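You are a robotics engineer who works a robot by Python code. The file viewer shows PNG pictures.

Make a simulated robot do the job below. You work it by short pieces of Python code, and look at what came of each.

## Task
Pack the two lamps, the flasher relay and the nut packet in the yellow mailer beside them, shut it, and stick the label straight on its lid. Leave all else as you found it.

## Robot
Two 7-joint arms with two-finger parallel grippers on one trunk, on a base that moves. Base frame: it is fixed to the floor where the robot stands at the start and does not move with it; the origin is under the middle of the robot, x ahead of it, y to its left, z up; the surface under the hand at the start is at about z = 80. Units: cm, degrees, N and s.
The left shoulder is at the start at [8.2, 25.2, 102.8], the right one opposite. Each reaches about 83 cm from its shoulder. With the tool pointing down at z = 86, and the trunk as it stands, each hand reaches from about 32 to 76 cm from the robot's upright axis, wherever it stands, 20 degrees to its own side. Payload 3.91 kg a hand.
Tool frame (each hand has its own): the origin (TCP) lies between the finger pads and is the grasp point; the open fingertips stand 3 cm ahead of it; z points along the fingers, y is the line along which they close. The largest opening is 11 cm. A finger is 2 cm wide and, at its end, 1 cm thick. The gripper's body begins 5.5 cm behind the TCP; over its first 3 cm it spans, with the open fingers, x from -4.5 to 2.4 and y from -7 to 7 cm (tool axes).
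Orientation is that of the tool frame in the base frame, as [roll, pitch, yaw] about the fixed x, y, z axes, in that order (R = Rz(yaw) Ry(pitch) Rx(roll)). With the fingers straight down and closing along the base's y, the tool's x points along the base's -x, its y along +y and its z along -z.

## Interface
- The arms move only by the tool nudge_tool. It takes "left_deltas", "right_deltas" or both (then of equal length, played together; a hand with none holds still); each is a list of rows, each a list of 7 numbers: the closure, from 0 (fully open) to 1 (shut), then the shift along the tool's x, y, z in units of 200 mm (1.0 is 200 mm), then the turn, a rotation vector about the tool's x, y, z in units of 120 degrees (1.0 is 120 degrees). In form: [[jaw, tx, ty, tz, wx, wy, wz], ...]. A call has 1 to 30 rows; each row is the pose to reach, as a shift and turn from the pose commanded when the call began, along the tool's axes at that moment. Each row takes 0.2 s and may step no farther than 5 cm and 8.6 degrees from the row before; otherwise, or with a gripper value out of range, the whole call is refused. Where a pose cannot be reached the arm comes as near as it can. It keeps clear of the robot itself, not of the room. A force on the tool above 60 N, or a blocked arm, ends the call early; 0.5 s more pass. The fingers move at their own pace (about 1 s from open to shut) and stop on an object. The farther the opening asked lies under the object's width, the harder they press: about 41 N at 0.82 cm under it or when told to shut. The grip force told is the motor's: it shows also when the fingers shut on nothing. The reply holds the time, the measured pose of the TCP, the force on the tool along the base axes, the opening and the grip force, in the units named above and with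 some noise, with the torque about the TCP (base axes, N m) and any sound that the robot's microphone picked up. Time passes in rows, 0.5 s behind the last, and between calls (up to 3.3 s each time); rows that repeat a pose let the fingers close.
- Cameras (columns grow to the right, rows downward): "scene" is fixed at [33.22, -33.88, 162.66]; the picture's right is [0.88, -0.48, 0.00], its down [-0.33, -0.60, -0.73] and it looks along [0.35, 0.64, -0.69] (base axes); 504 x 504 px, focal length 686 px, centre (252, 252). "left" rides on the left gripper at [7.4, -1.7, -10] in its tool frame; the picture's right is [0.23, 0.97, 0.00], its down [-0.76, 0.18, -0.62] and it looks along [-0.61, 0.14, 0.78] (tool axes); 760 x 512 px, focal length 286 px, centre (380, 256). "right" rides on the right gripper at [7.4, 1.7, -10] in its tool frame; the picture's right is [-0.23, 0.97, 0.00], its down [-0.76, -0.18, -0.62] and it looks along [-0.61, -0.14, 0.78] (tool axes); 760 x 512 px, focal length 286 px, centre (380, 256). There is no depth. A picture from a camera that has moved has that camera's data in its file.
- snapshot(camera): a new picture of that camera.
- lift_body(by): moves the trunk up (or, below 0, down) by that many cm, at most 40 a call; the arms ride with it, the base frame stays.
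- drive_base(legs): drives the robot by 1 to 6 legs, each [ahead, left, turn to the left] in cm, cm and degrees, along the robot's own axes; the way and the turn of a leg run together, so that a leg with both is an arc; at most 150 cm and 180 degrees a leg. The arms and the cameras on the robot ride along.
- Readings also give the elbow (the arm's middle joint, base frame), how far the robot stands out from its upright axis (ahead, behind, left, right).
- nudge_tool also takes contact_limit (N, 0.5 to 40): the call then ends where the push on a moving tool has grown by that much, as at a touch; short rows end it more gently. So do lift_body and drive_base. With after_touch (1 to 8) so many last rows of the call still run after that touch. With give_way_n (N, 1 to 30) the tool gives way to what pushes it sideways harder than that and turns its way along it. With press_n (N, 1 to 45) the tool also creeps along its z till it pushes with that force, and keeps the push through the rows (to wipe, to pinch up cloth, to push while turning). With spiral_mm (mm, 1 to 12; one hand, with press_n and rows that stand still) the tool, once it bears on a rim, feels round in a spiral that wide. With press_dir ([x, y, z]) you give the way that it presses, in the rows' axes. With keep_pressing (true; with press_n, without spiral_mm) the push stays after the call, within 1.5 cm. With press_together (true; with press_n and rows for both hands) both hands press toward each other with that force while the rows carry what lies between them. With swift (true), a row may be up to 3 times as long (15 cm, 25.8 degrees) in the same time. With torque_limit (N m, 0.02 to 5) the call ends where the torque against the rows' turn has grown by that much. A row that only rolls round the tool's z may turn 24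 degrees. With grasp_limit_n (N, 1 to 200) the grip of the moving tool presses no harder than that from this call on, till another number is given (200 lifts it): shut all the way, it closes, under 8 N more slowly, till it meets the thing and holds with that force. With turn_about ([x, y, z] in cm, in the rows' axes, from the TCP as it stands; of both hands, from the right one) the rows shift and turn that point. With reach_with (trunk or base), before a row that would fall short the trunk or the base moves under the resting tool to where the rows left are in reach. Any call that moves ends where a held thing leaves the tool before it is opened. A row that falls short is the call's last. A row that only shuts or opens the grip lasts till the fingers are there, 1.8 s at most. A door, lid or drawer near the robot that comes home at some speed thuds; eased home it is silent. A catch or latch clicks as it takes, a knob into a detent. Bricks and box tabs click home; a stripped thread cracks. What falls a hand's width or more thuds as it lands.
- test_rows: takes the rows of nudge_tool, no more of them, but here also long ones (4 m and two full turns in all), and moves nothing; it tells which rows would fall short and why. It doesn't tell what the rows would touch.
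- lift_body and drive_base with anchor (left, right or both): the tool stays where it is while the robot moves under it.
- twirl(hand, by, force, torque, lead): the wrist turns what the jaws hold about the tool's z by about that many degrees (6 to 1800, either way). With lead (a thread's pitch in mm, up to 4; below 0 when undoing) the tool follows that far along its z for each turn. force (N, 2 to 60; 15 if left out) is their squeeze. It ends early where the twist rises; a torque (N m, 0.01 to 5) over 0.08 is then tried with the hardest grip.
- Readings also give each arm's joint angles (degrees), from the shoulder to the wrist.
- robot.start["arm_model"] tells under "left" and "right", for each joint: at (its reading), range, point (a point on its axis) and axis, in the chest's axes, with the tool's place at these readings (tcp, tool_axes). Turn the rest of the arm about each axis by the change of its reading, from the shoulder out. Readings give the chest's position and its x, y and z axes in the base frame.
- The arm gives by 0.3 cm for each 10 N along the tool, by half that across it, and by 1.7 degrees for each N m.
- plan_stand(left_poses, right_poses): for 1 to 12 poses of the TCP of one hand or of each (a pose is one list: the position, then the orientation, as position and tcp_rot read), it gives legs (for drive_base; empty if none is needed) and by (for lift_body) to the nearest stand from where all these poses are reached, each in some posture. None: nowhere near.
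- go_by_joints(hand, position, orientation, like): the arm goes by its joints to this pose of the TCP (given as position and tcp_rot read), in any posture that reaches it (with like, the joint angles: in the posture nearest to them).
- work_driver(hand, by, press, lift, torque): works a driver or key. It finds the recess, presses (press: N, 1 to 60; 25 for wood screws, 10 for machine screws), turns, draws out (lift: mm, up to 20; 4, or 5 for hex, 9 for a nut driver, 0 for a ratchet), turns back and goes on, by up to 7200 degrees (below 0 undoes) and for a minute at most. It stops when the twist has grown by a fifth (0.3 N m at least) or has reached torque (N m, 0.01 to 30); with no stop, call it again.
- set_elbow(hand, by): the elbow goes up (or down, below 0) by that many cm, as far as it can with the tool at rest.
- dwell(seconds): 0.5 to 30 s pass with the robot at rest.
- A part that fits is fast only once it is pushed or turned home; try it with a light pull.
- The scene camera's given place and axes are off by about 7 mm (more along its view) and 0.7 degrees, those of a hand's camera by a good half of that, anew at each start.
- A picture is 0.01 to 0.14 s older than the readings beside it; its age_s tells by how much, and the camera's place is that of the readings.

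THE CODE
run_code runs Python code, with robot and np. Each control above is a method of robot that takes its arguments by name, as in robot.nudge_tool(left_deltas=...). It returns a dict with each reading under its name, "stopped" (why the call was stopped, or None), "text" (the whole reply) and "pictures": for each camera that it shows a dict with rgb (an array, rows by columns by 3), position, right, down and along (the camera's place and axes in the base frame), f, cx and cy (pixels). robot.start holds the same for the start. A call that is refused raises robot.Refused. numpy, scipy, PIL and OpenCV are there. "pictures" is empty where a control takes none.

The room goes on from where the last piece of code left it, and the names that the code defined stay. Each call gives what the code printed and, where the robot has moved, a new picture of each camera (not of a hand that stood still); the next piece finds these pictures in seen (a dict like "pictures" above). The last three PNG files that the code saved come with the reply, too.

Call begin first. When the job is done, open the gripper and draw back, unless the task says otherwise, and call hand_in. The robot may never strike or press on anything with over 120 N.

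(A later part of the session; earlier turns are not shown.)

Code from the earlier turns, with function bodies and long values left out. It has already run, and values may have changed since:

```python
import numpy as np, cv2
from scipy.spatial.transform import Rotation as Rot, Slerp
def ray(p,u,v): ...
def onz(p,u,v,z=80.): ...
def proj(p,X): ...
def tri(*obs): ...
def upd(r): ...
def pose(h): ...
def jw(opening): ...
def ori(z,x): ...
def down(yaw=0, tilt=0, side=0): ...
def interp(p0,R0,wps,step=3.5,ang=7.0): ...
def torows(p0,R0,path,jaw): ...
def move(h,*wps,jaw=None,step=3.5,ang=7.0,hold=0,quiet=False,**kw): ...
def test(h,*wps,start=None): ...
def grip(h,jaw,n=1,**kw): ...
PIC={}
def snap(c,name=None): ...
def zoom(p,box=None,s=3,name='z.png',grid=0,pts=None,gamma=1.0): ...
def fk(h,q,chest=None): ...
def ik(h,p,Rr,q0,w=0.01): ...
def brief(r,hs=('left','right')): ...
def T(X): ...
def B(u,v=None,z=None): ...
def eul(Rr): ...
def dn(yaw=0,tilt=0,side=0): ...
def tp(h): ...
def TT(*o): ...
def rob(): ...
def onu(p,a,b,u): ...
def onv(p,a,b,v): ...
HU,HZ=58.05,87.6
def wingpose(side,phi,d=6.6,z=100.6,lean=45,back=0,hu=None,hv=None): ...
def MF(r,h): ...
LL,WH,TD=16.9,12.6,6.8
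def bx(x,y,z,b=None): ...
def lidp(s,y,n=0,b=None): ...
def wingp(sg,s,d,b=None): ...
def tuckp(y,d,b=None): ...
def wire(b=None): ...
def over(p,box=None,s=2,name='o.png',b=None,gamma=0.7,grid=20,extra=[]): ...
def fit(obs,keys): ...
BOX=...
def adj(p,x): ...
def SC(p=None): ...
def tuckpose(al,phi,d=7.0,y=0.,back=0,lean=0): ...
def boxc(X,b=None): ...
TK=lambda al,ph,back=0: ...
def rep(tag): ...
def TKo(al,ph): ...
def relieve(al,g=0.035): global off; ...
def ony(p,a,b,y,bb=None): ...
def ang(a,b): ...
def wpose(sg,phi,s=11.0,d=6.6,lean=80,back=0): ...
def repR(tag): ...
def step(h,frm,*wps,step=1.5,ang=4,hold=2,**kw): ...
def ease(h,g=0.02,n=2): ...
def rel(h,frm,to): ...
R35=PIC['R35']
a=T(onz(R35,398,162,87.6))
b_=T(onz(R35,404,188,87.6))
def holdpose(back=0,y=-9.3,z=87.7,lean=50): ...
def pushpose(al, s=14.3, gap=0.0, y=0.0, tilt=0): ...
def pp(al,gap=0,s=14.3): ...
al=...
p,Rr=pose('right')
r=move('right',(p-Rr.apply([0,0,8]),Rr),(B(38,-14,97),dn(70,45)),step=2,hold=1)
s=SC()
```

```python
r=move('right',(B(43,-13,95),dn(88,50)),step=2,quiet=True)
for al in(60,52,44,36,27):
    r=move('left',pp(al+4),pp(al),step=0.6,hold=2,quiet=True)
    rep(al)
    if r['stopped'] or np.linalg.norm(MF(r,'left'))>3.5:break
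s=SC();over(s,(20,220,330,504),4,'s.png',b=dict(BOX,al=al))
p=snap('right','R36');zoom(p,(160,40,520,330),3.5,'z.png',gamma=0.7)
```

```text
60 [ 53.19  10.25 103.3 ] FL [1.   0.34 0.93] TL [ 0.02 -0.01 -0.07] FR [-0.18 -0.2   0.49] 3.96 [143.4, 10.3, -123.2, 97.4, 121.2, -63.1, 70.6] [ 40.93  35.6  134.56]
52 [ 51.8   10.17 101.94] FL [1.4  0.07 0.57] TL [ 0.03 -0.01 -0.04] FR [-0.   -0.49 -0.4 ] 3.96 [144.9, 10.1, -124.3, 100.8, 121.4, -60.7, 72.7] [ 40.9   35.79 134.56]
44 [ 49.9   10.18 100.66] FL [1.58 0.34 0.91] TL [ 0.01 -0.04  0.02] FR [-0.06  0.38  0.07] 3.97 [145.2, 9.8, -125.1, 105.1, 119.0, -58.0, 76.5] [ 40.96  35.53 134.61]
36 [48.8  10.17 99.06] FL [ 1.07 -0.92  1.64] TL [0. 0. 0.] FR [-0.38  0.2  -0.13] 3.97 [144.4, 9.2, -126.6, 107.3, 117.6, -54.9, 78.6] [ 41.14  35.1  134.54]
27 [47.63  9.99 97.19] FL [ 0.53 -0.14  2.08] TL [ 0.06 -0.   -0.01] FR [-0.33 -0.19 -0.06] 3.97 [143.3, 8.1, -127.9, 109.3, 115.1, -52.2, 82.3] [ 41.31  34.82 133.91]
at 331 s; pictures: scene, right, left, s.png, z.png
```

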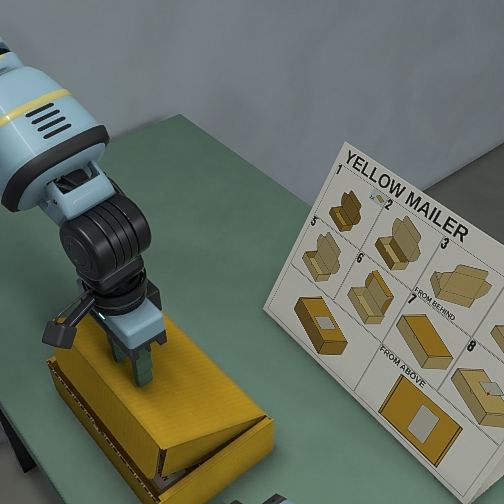

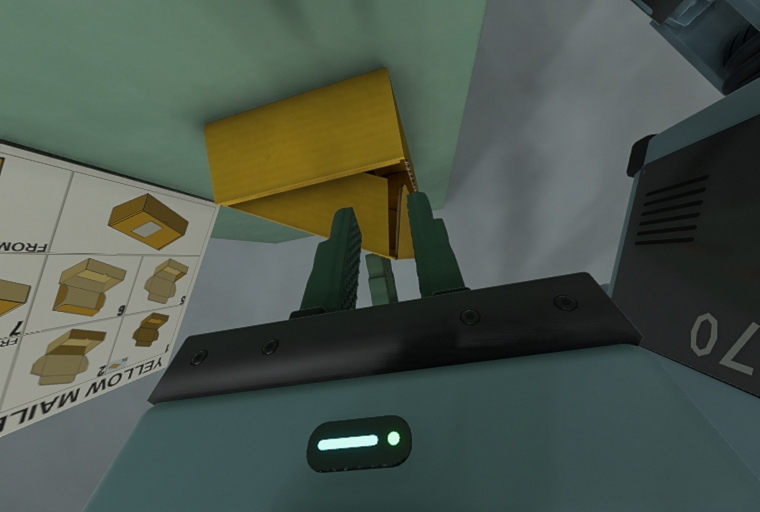

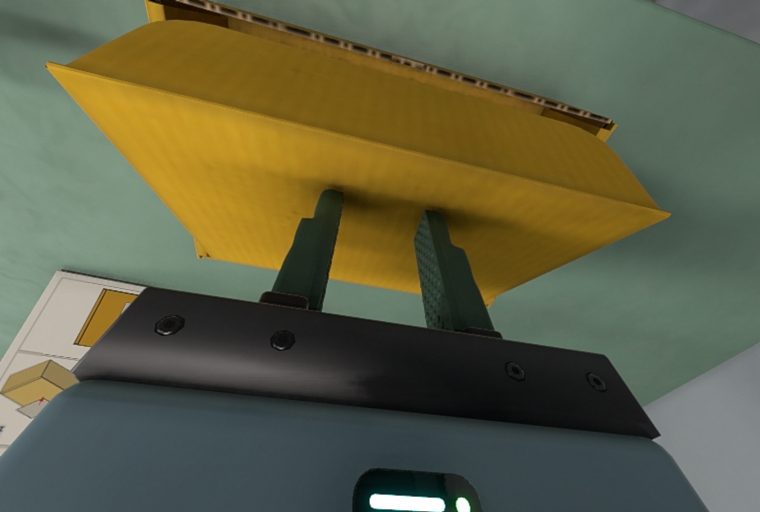

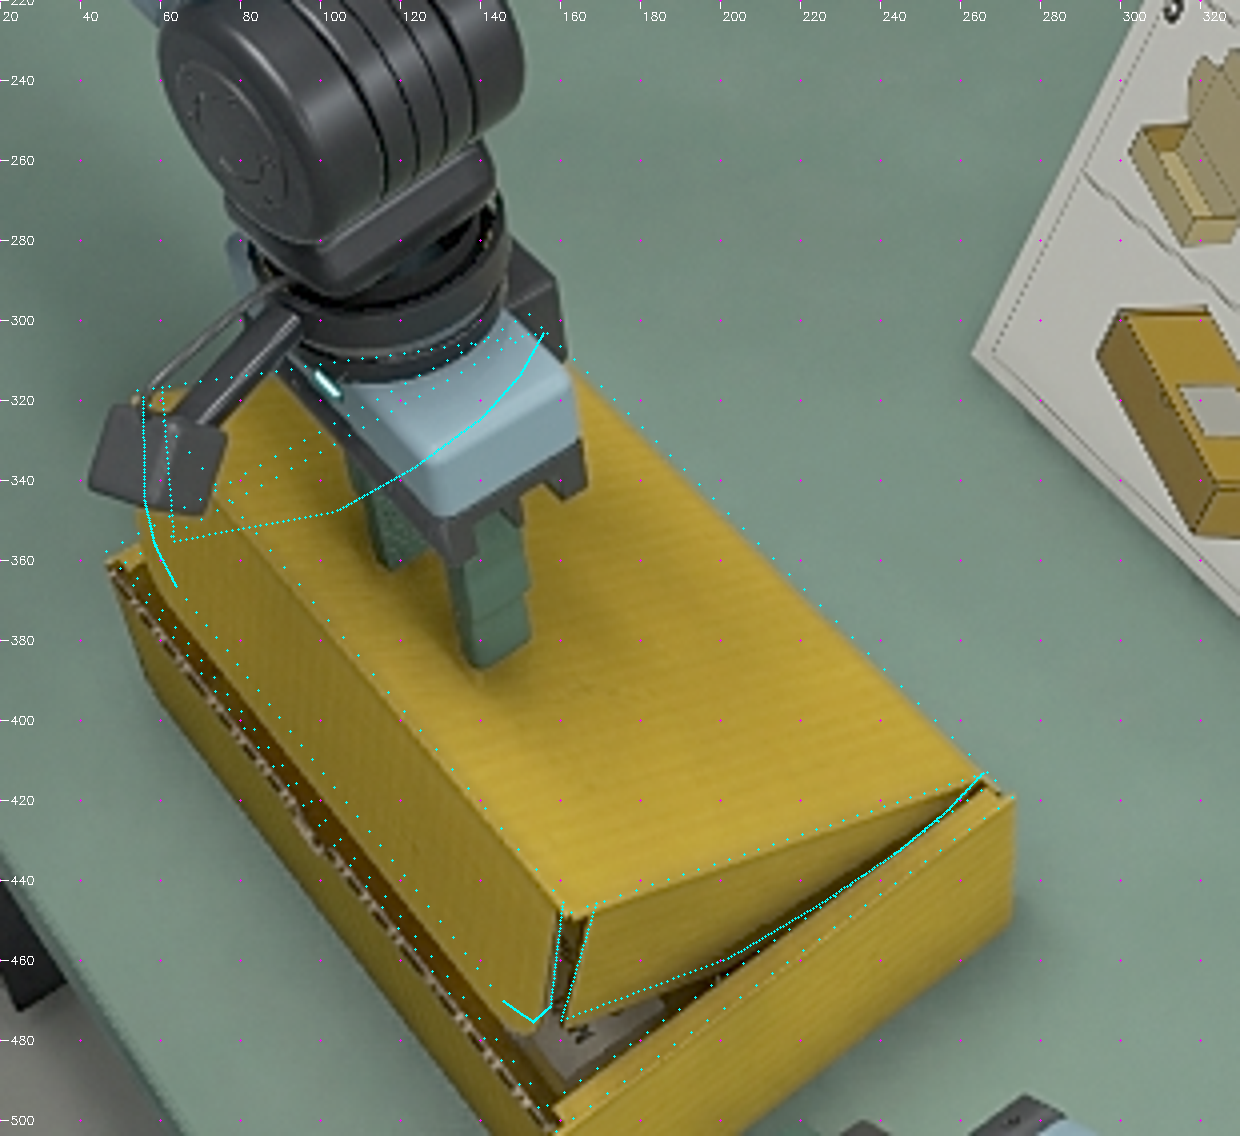

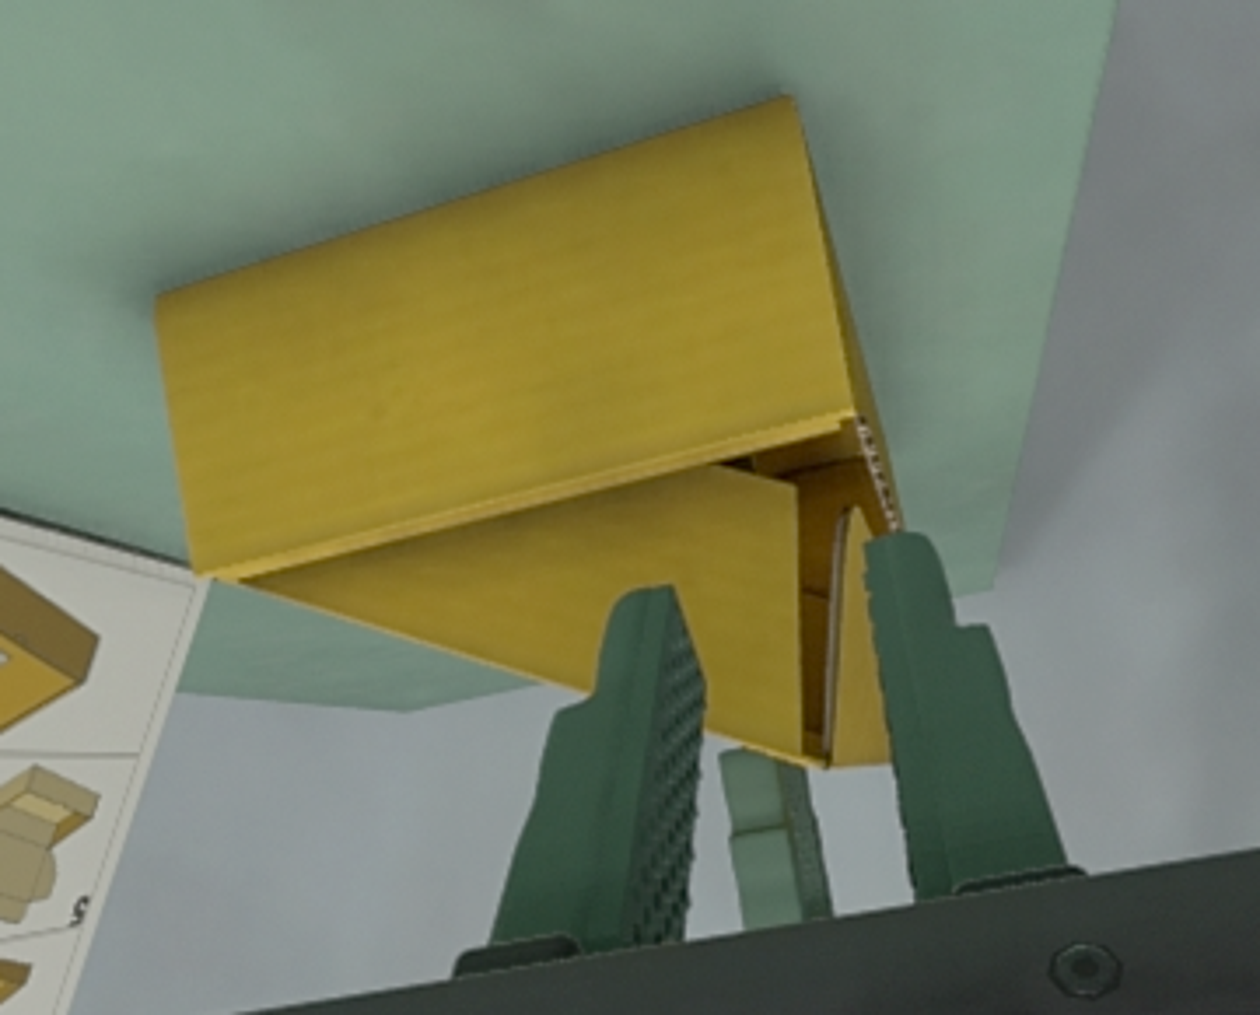

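```python
for al in(22,17,12,8,4):
    r=move('left',pp(al),step=0.4,hold=3,quiet=True)
    rep(al)
    ex=[l for l in r['text'].split('\n') if 'sound' in l or 'heard' in l or 'click' in l]
    if ex:print(ex)
    if r['stopped'] or np.linalg.norm(MF(r,'left'))>6:break
s=SC();zoom(s,(20,260,330,504),4,'s.png',gamma=0.7)
p=snap('right','R37');zoom(p,(160,40,520,330),3.5,'z.png',gamma=0.7)
```

```text
22 [47.33 10.39 96.15] FL [ 1.33 -0.18  1.06] TL [-0.03 -0.04  0.05] FR [-0.31  0.07 -0.03] 3.97 [142.9, 7.5, -129.0, 110.5, 113.2, -50.7, 84.3] [ 41.49  34.11 133.78]
17 [46.59 10.09 94.92] FL [1.19 0.06 1.13] TL [ 0.01 -0.02  0.01] FR [0.1  0.04 0.02] 3.97 [141.9, 5.9, -130.4, 111.1, 111.9, -48.4, 86.2] [ 41.57  33.31 133.74]
12 [46.3  10.08 93.72] FL [ 0.31 -0.26  1.19] TL [ 0.04 -0.02 -0.02] FR [0.06 0.11 0.13] 3.97 [140.2, 7.3, -128.8, 111.7, 108.7, -49.8, 87.9] [ 42.56  34.21 132.14]
8 [46.19 10.27 92.84] FL [ 0.16 -0.9   1.31] TL [-0.03  0.02  0.04] FR [-0.31 -0.31  0.06] 3.97 [139.5, 6.6, -129.7, 111.9, 107.0, -48.8, 89.3] [ 42.63  34.12 131.18]
4 [45.97 10.1  91.72] FL [0.66 0.07 1.44] TL [ 0.01  0.02 -0.01] FR [ 0.18 -0.72  0.05] 3.97 [138.2, 6.1, -130.4, 111.6, 105.9, -47.8, 90.4] [ 43.25  33.57 130.47]
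at 338 s; pictures: scene, left, s.png, z.png
```

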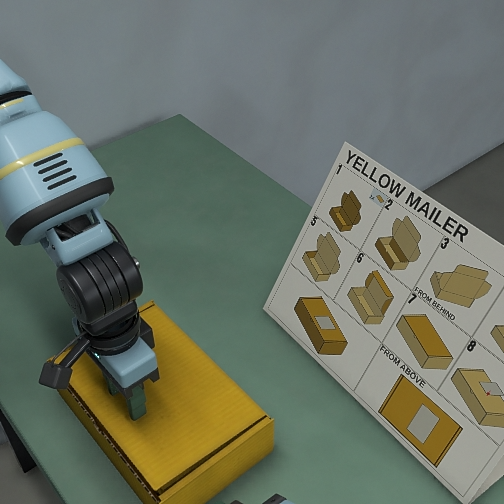

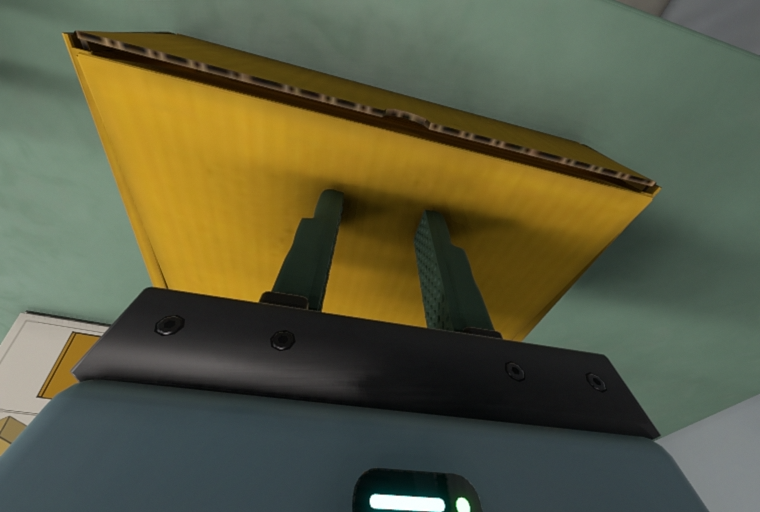

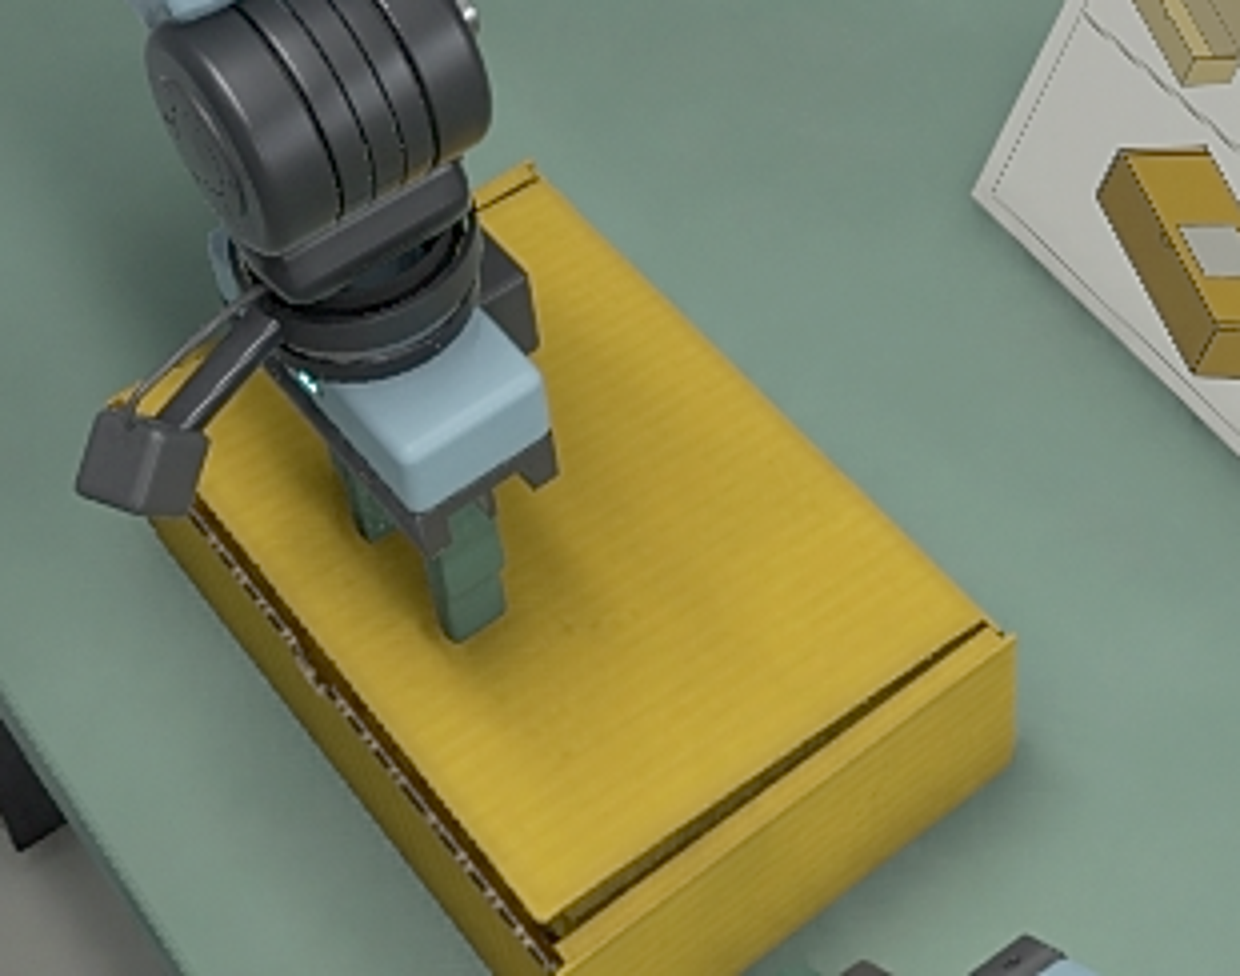

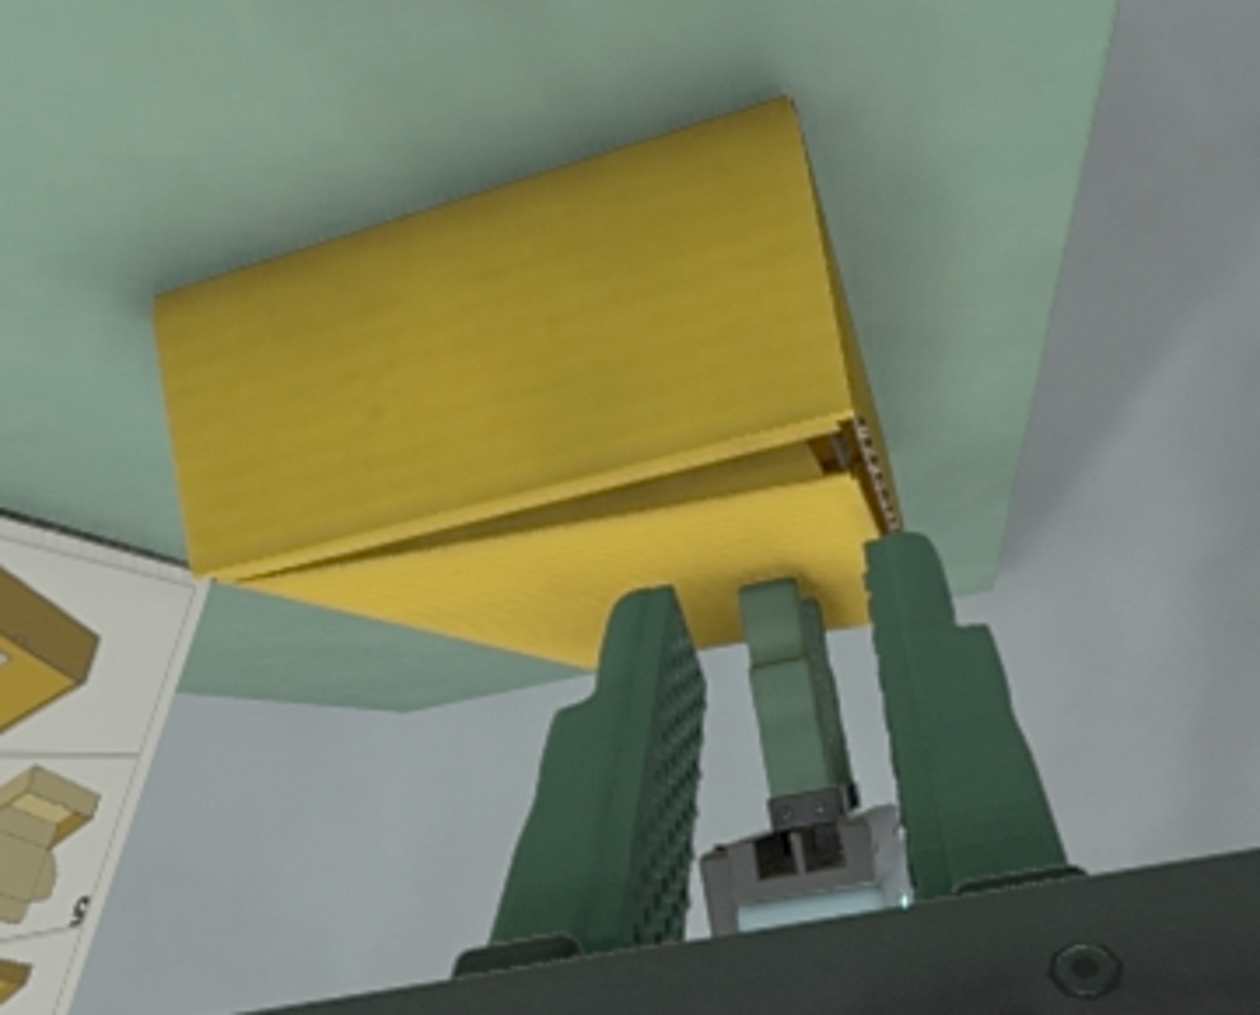

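```python
def extra(r):
    known=('t:','left_','right_','trunk travel','robot x','stands out','chest ','left joints','right joints')
    return [l for l in r['text'].split('\n') if not l.startswith(known)]
def dz(h,d,hold=3,**kw):
    p,Rr=pose(h);return step(h,(p,Rr),(p+B(np.array(d,float)),Rr),step=0.5,hold=hold,**kw)
for i in range(10):
    r=dz('left',[-0.01,0,-0.2])
    F=MF(r,'left');print(tp('left'),F,extra(r))
    if r['stopped'] or F[2]>8:break
p=snap('right','R38');zoom(p,(160,40,520,330),3.5,'z.png',gamma=0.7)
```

```text
[45.98  9.93 91.41] [-0.3   0.21  1.45] []
[45.97 10.02 91.29] [ 1.01 -0.1   0.92] []
[45.87 10.16 90.99] [ 0.15 -0.01  1.35] []
[45.87 10.25 90.95] [-0.02  0.27  1.03] []
[45.8  10.17 90.59] [-0.22 -0.64  1.  ] []
[45.88 10.25 90.42] [ 0.18 -0.16  1.13] []
[45.95 10.23 90.37] [-0.31  0.69  1.61] []
[45.92 10.23 90.36] [2.24 0.9  5.08] []
[45.92 10.23 90.35] [ 1.41  1.52 10.13] []
at 347 s; pictures: scene, left, z.png
```

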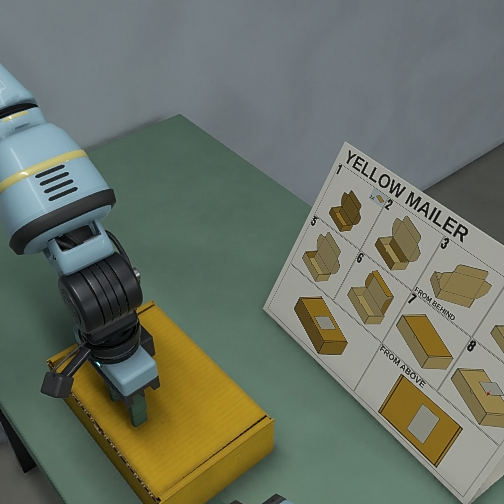

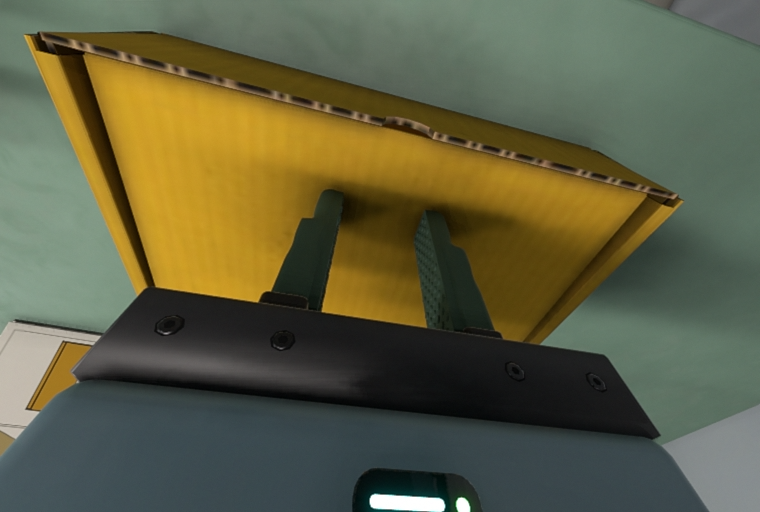

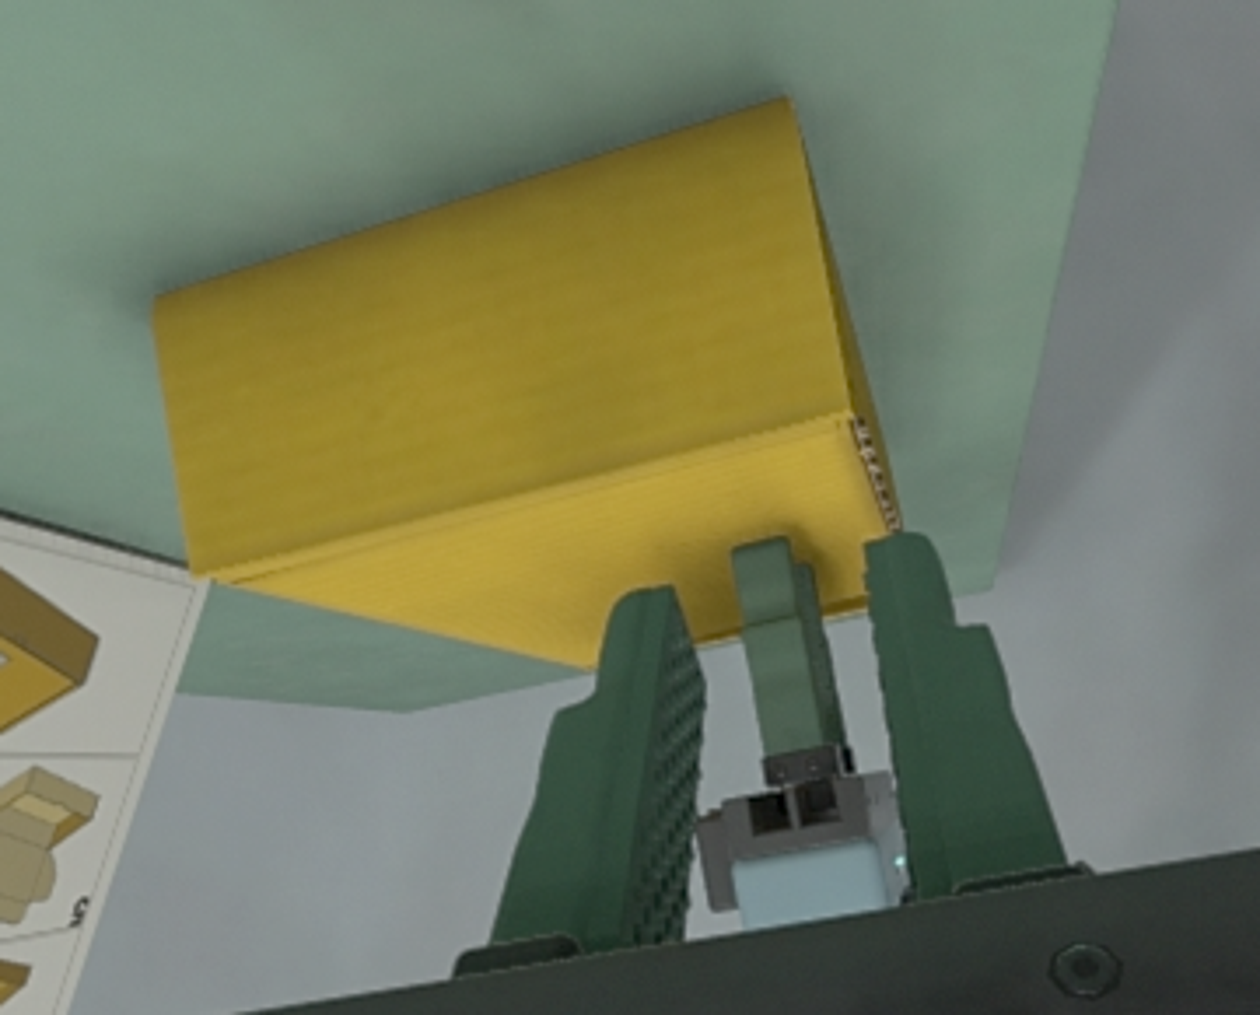

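```python
r=upd(robot.dwell(seconds=1.5));print(extra(r))
for d in(0.3,0.3,0.3,0.5,1.0,1.5):
    r=dz('left',[0,0,d],hold=4)
    F=MF(r,'left');print(tp('left'),F,extra(r))
p=snap('right','R39');zoom(p,(160,40,520,330),3.5,'z.png',gamma=0.7)
```

```text
[]
[45.92 10.24 90.36] [ 0.96 -0.4   4.77] []
[45.93 10.18 90.46] [-0.11 -0.16  0.76] []
[45.81 10.29 90.85] [ 0.4  -0.4   0.98] []
[45.89 10.1  91.27] [0.17 0.14 0.42] []
[45.91 10.08 92.27] [0.22 0.37 0.14] []
[45.88 10.01 93.82] [-0.11  0.06  0.  ] []
at 355 s; pictures: scene, left, z.png
```

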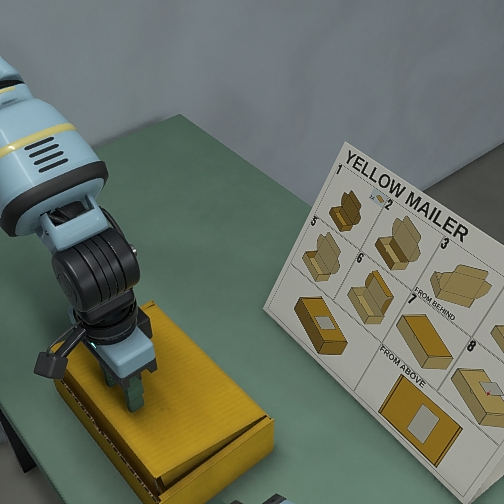

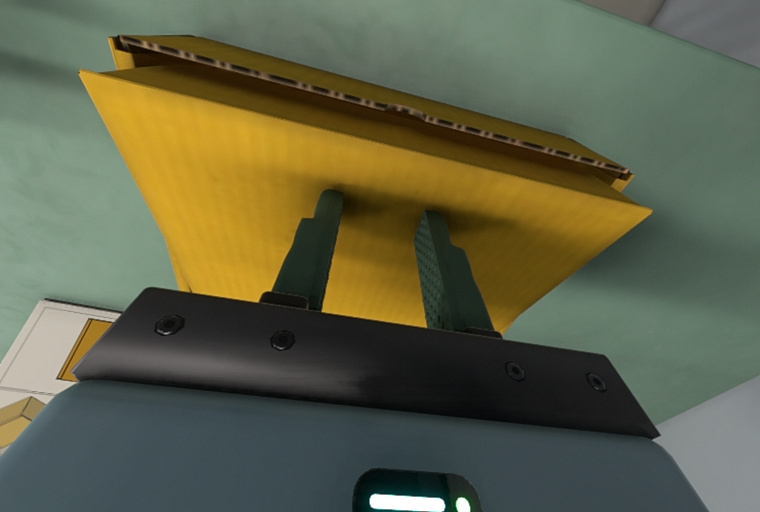

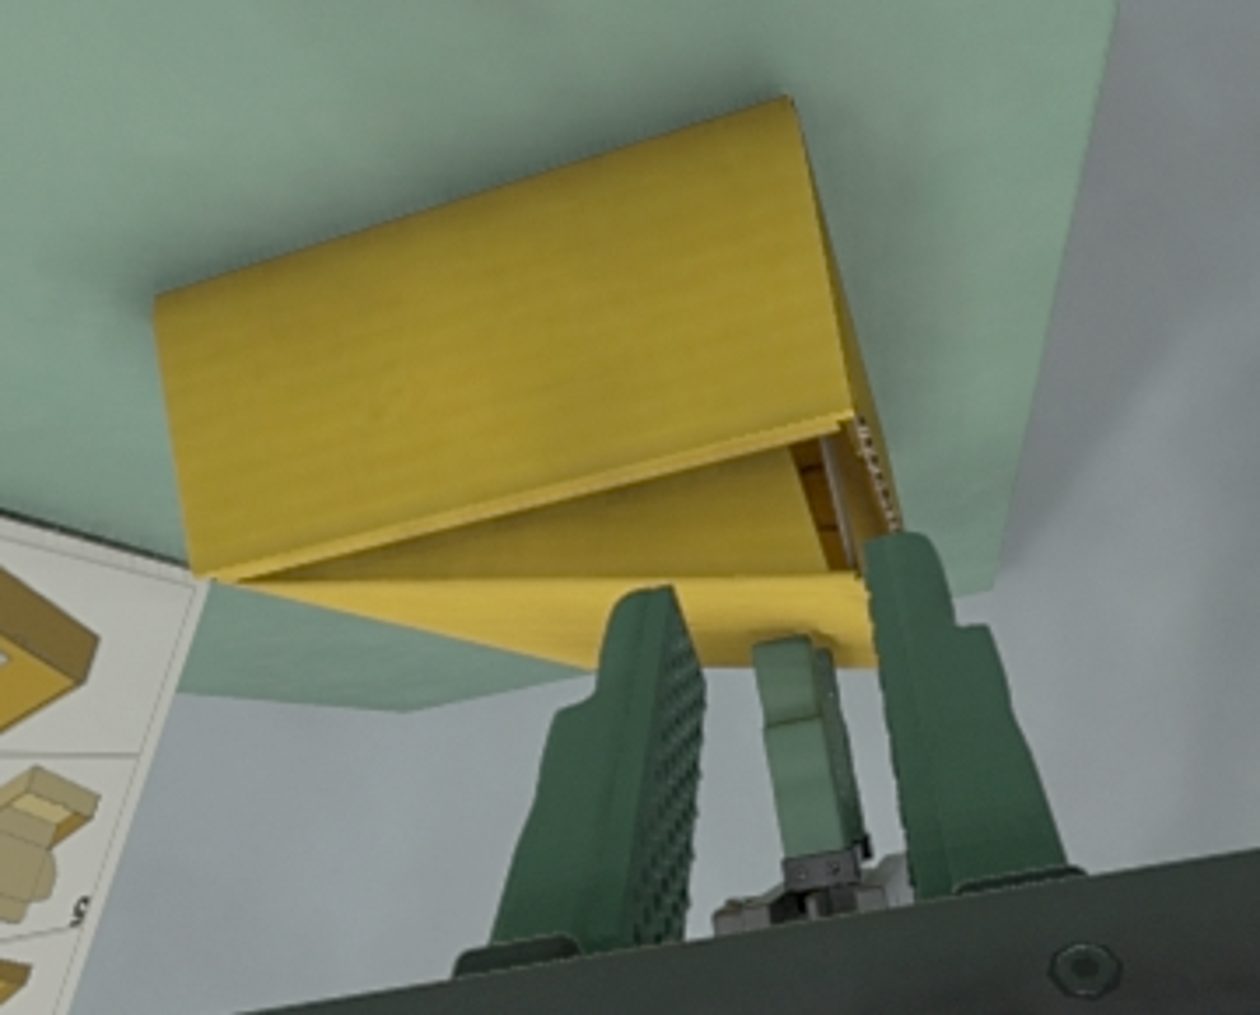

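```python
r=move('left',(B(46,10.2,98),dn(0.7)),(B(47,10.2,101),dn(0.7,10)),step=1.0,hold=3)
p=snap('right','R40');zoom(p,(160,40,520,330),3.5,'z.png',gamma=0.7,grid=20)
s=PIC['S40']=SC();over(s,(20,260,330,504),4,'s.png',b=dict(BOX,al=18))
```

```text
left: pos [44.25, 19.05, 100.91] rot [179.9, 10.0, -168.2] F [0.3, -0.1, -0.4] T [-0.03, 0.01, 0.01] open 3.99 grip 0.1
  {'stopped': None, 't': 357.7, "left joints allow a turn about the tool's z of": [270.0, -100.0]}
  q [147.9, 11.2, -122.4, 117.4, 103.1, -56.1, 95.4] elbow [32.63, 42.92, 135.93]
at 358 s; pictures: scene, left, z.png, s.png
```

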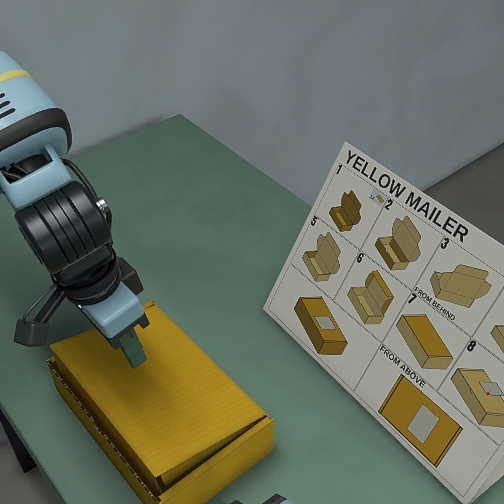

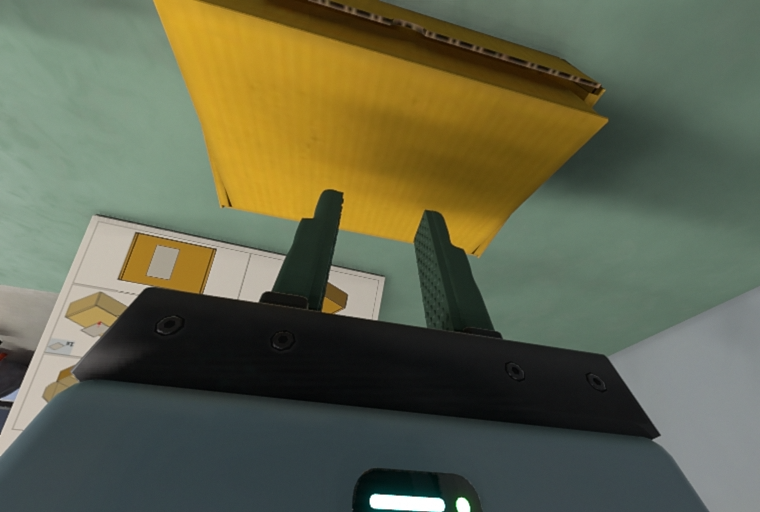

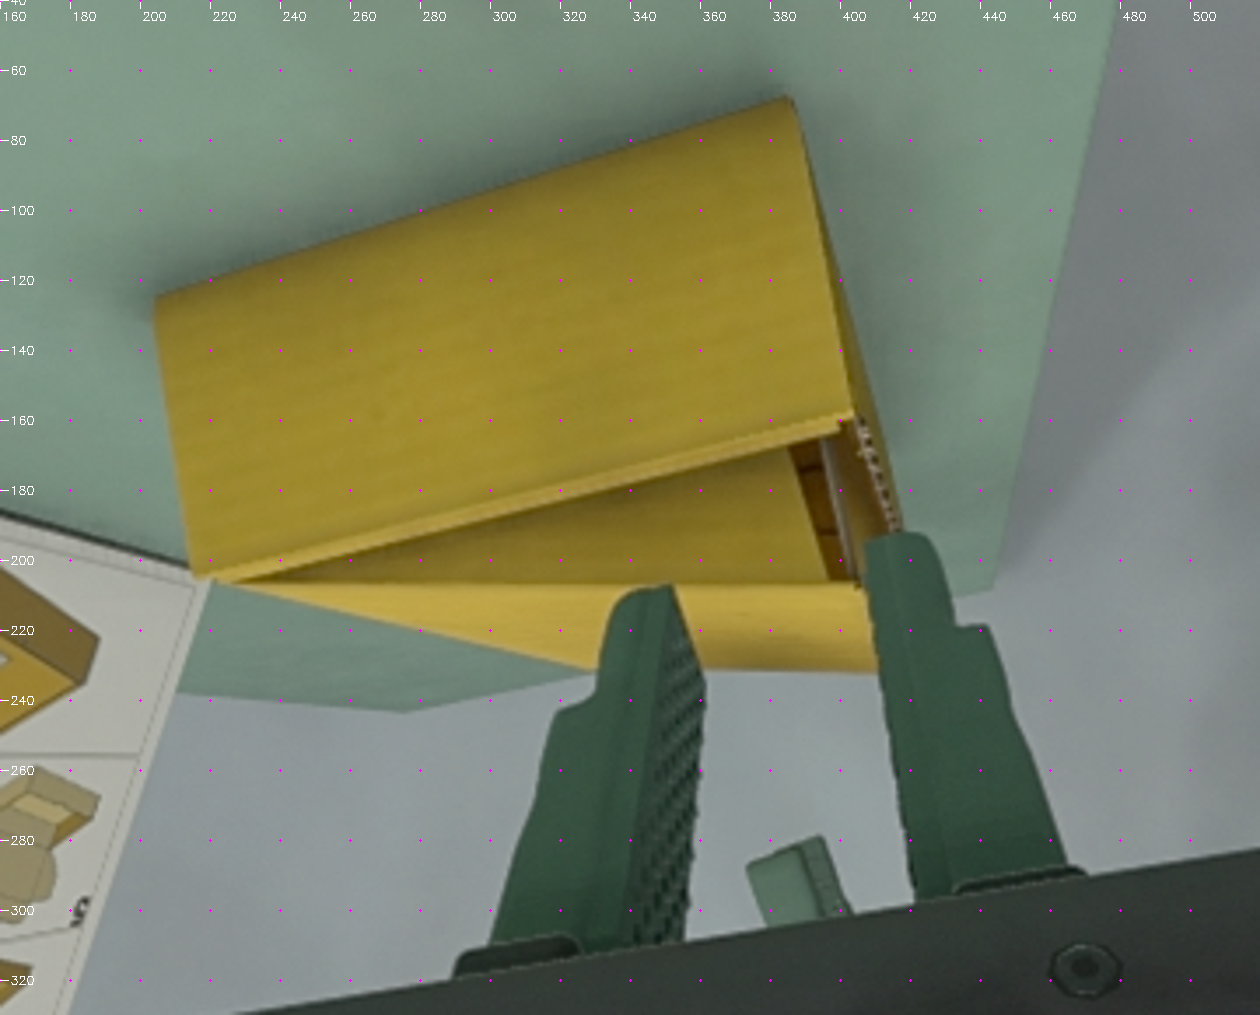

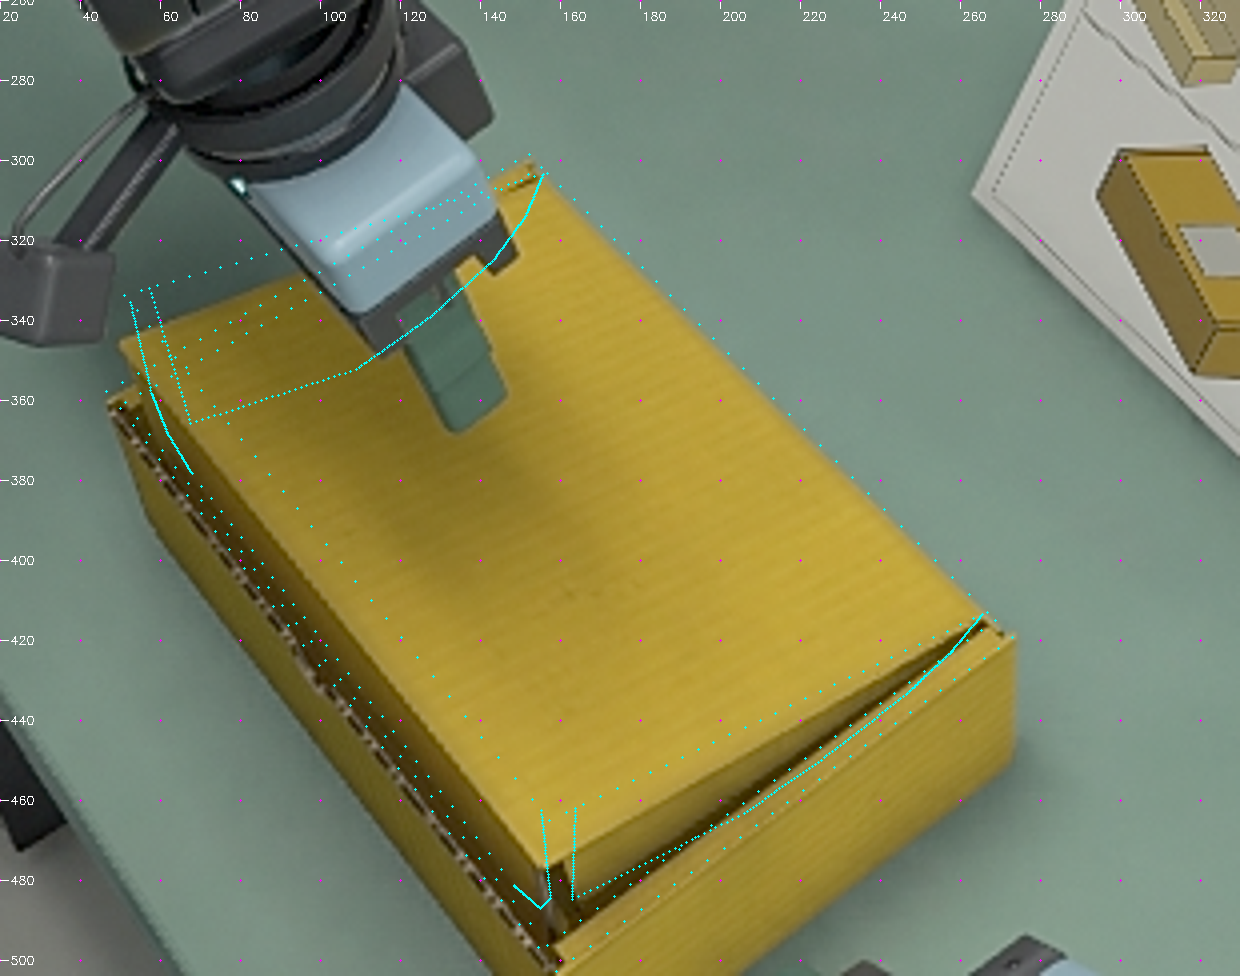

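```python
PIC['L40']=seen['left']
def toolcam(h):
    sg=1 if h=='left' else -1
    p=robot.start['pictures'][h];t=np.array(robot.start[h+'_position']);Rr=Rot.from_euler('xyz',robot.start[h+'_tcp_rot'],degrees=True)
    return dict(position=Rr.inv().apply(p['position']-t),right=Rr.inv().apply(p['right']),down=Rr.inv().apply(p['down']),along=Rr.inv().apply(p['along']),f=p['f'],cx=p['cx'],cy=p['cy'])
for h,nm in(('left','L0'),('right','R2')):
    c=toolcam(h);print(h,c['position'])
    pts=[(x,y,z) for y in(-5.5,5.5) for x,z in((1,3),(-1,3),(1,0),(1,-3))]
    print(proj(c,pts))
    q=dict(c,rgb=PIC[nm]['rgb']);zoom(q,(180,150,600,360),3.4,h+'.png',grid=20,gamma=0.6,pts=pts+[(2.4,-6.3,-5.5),(2.4,6.3,-5.5)])
```

```text
left [ 7.2  -1.83 -9.93]
[[273.15 170.62]
 [273.11 207.68]
 [250.37 201.02]
 [215.25 247.9 ]
 [490.01 217.11]
 [473.66 247.1 ]
 [510.55 252.43]
 [540.53 303.97]]
right [  7.06   1.69 -10.11]
[[271.9  213.06]
 [287.98 243.35]
 [251.72 247.38]
 [222.28 297.46]
 [488.38 166.59]
 [488.25 203.91]
 [511.44 195.8 ]
 [546.96 240.8 ]]
at 358 s; pictures: left.png, right.png
```

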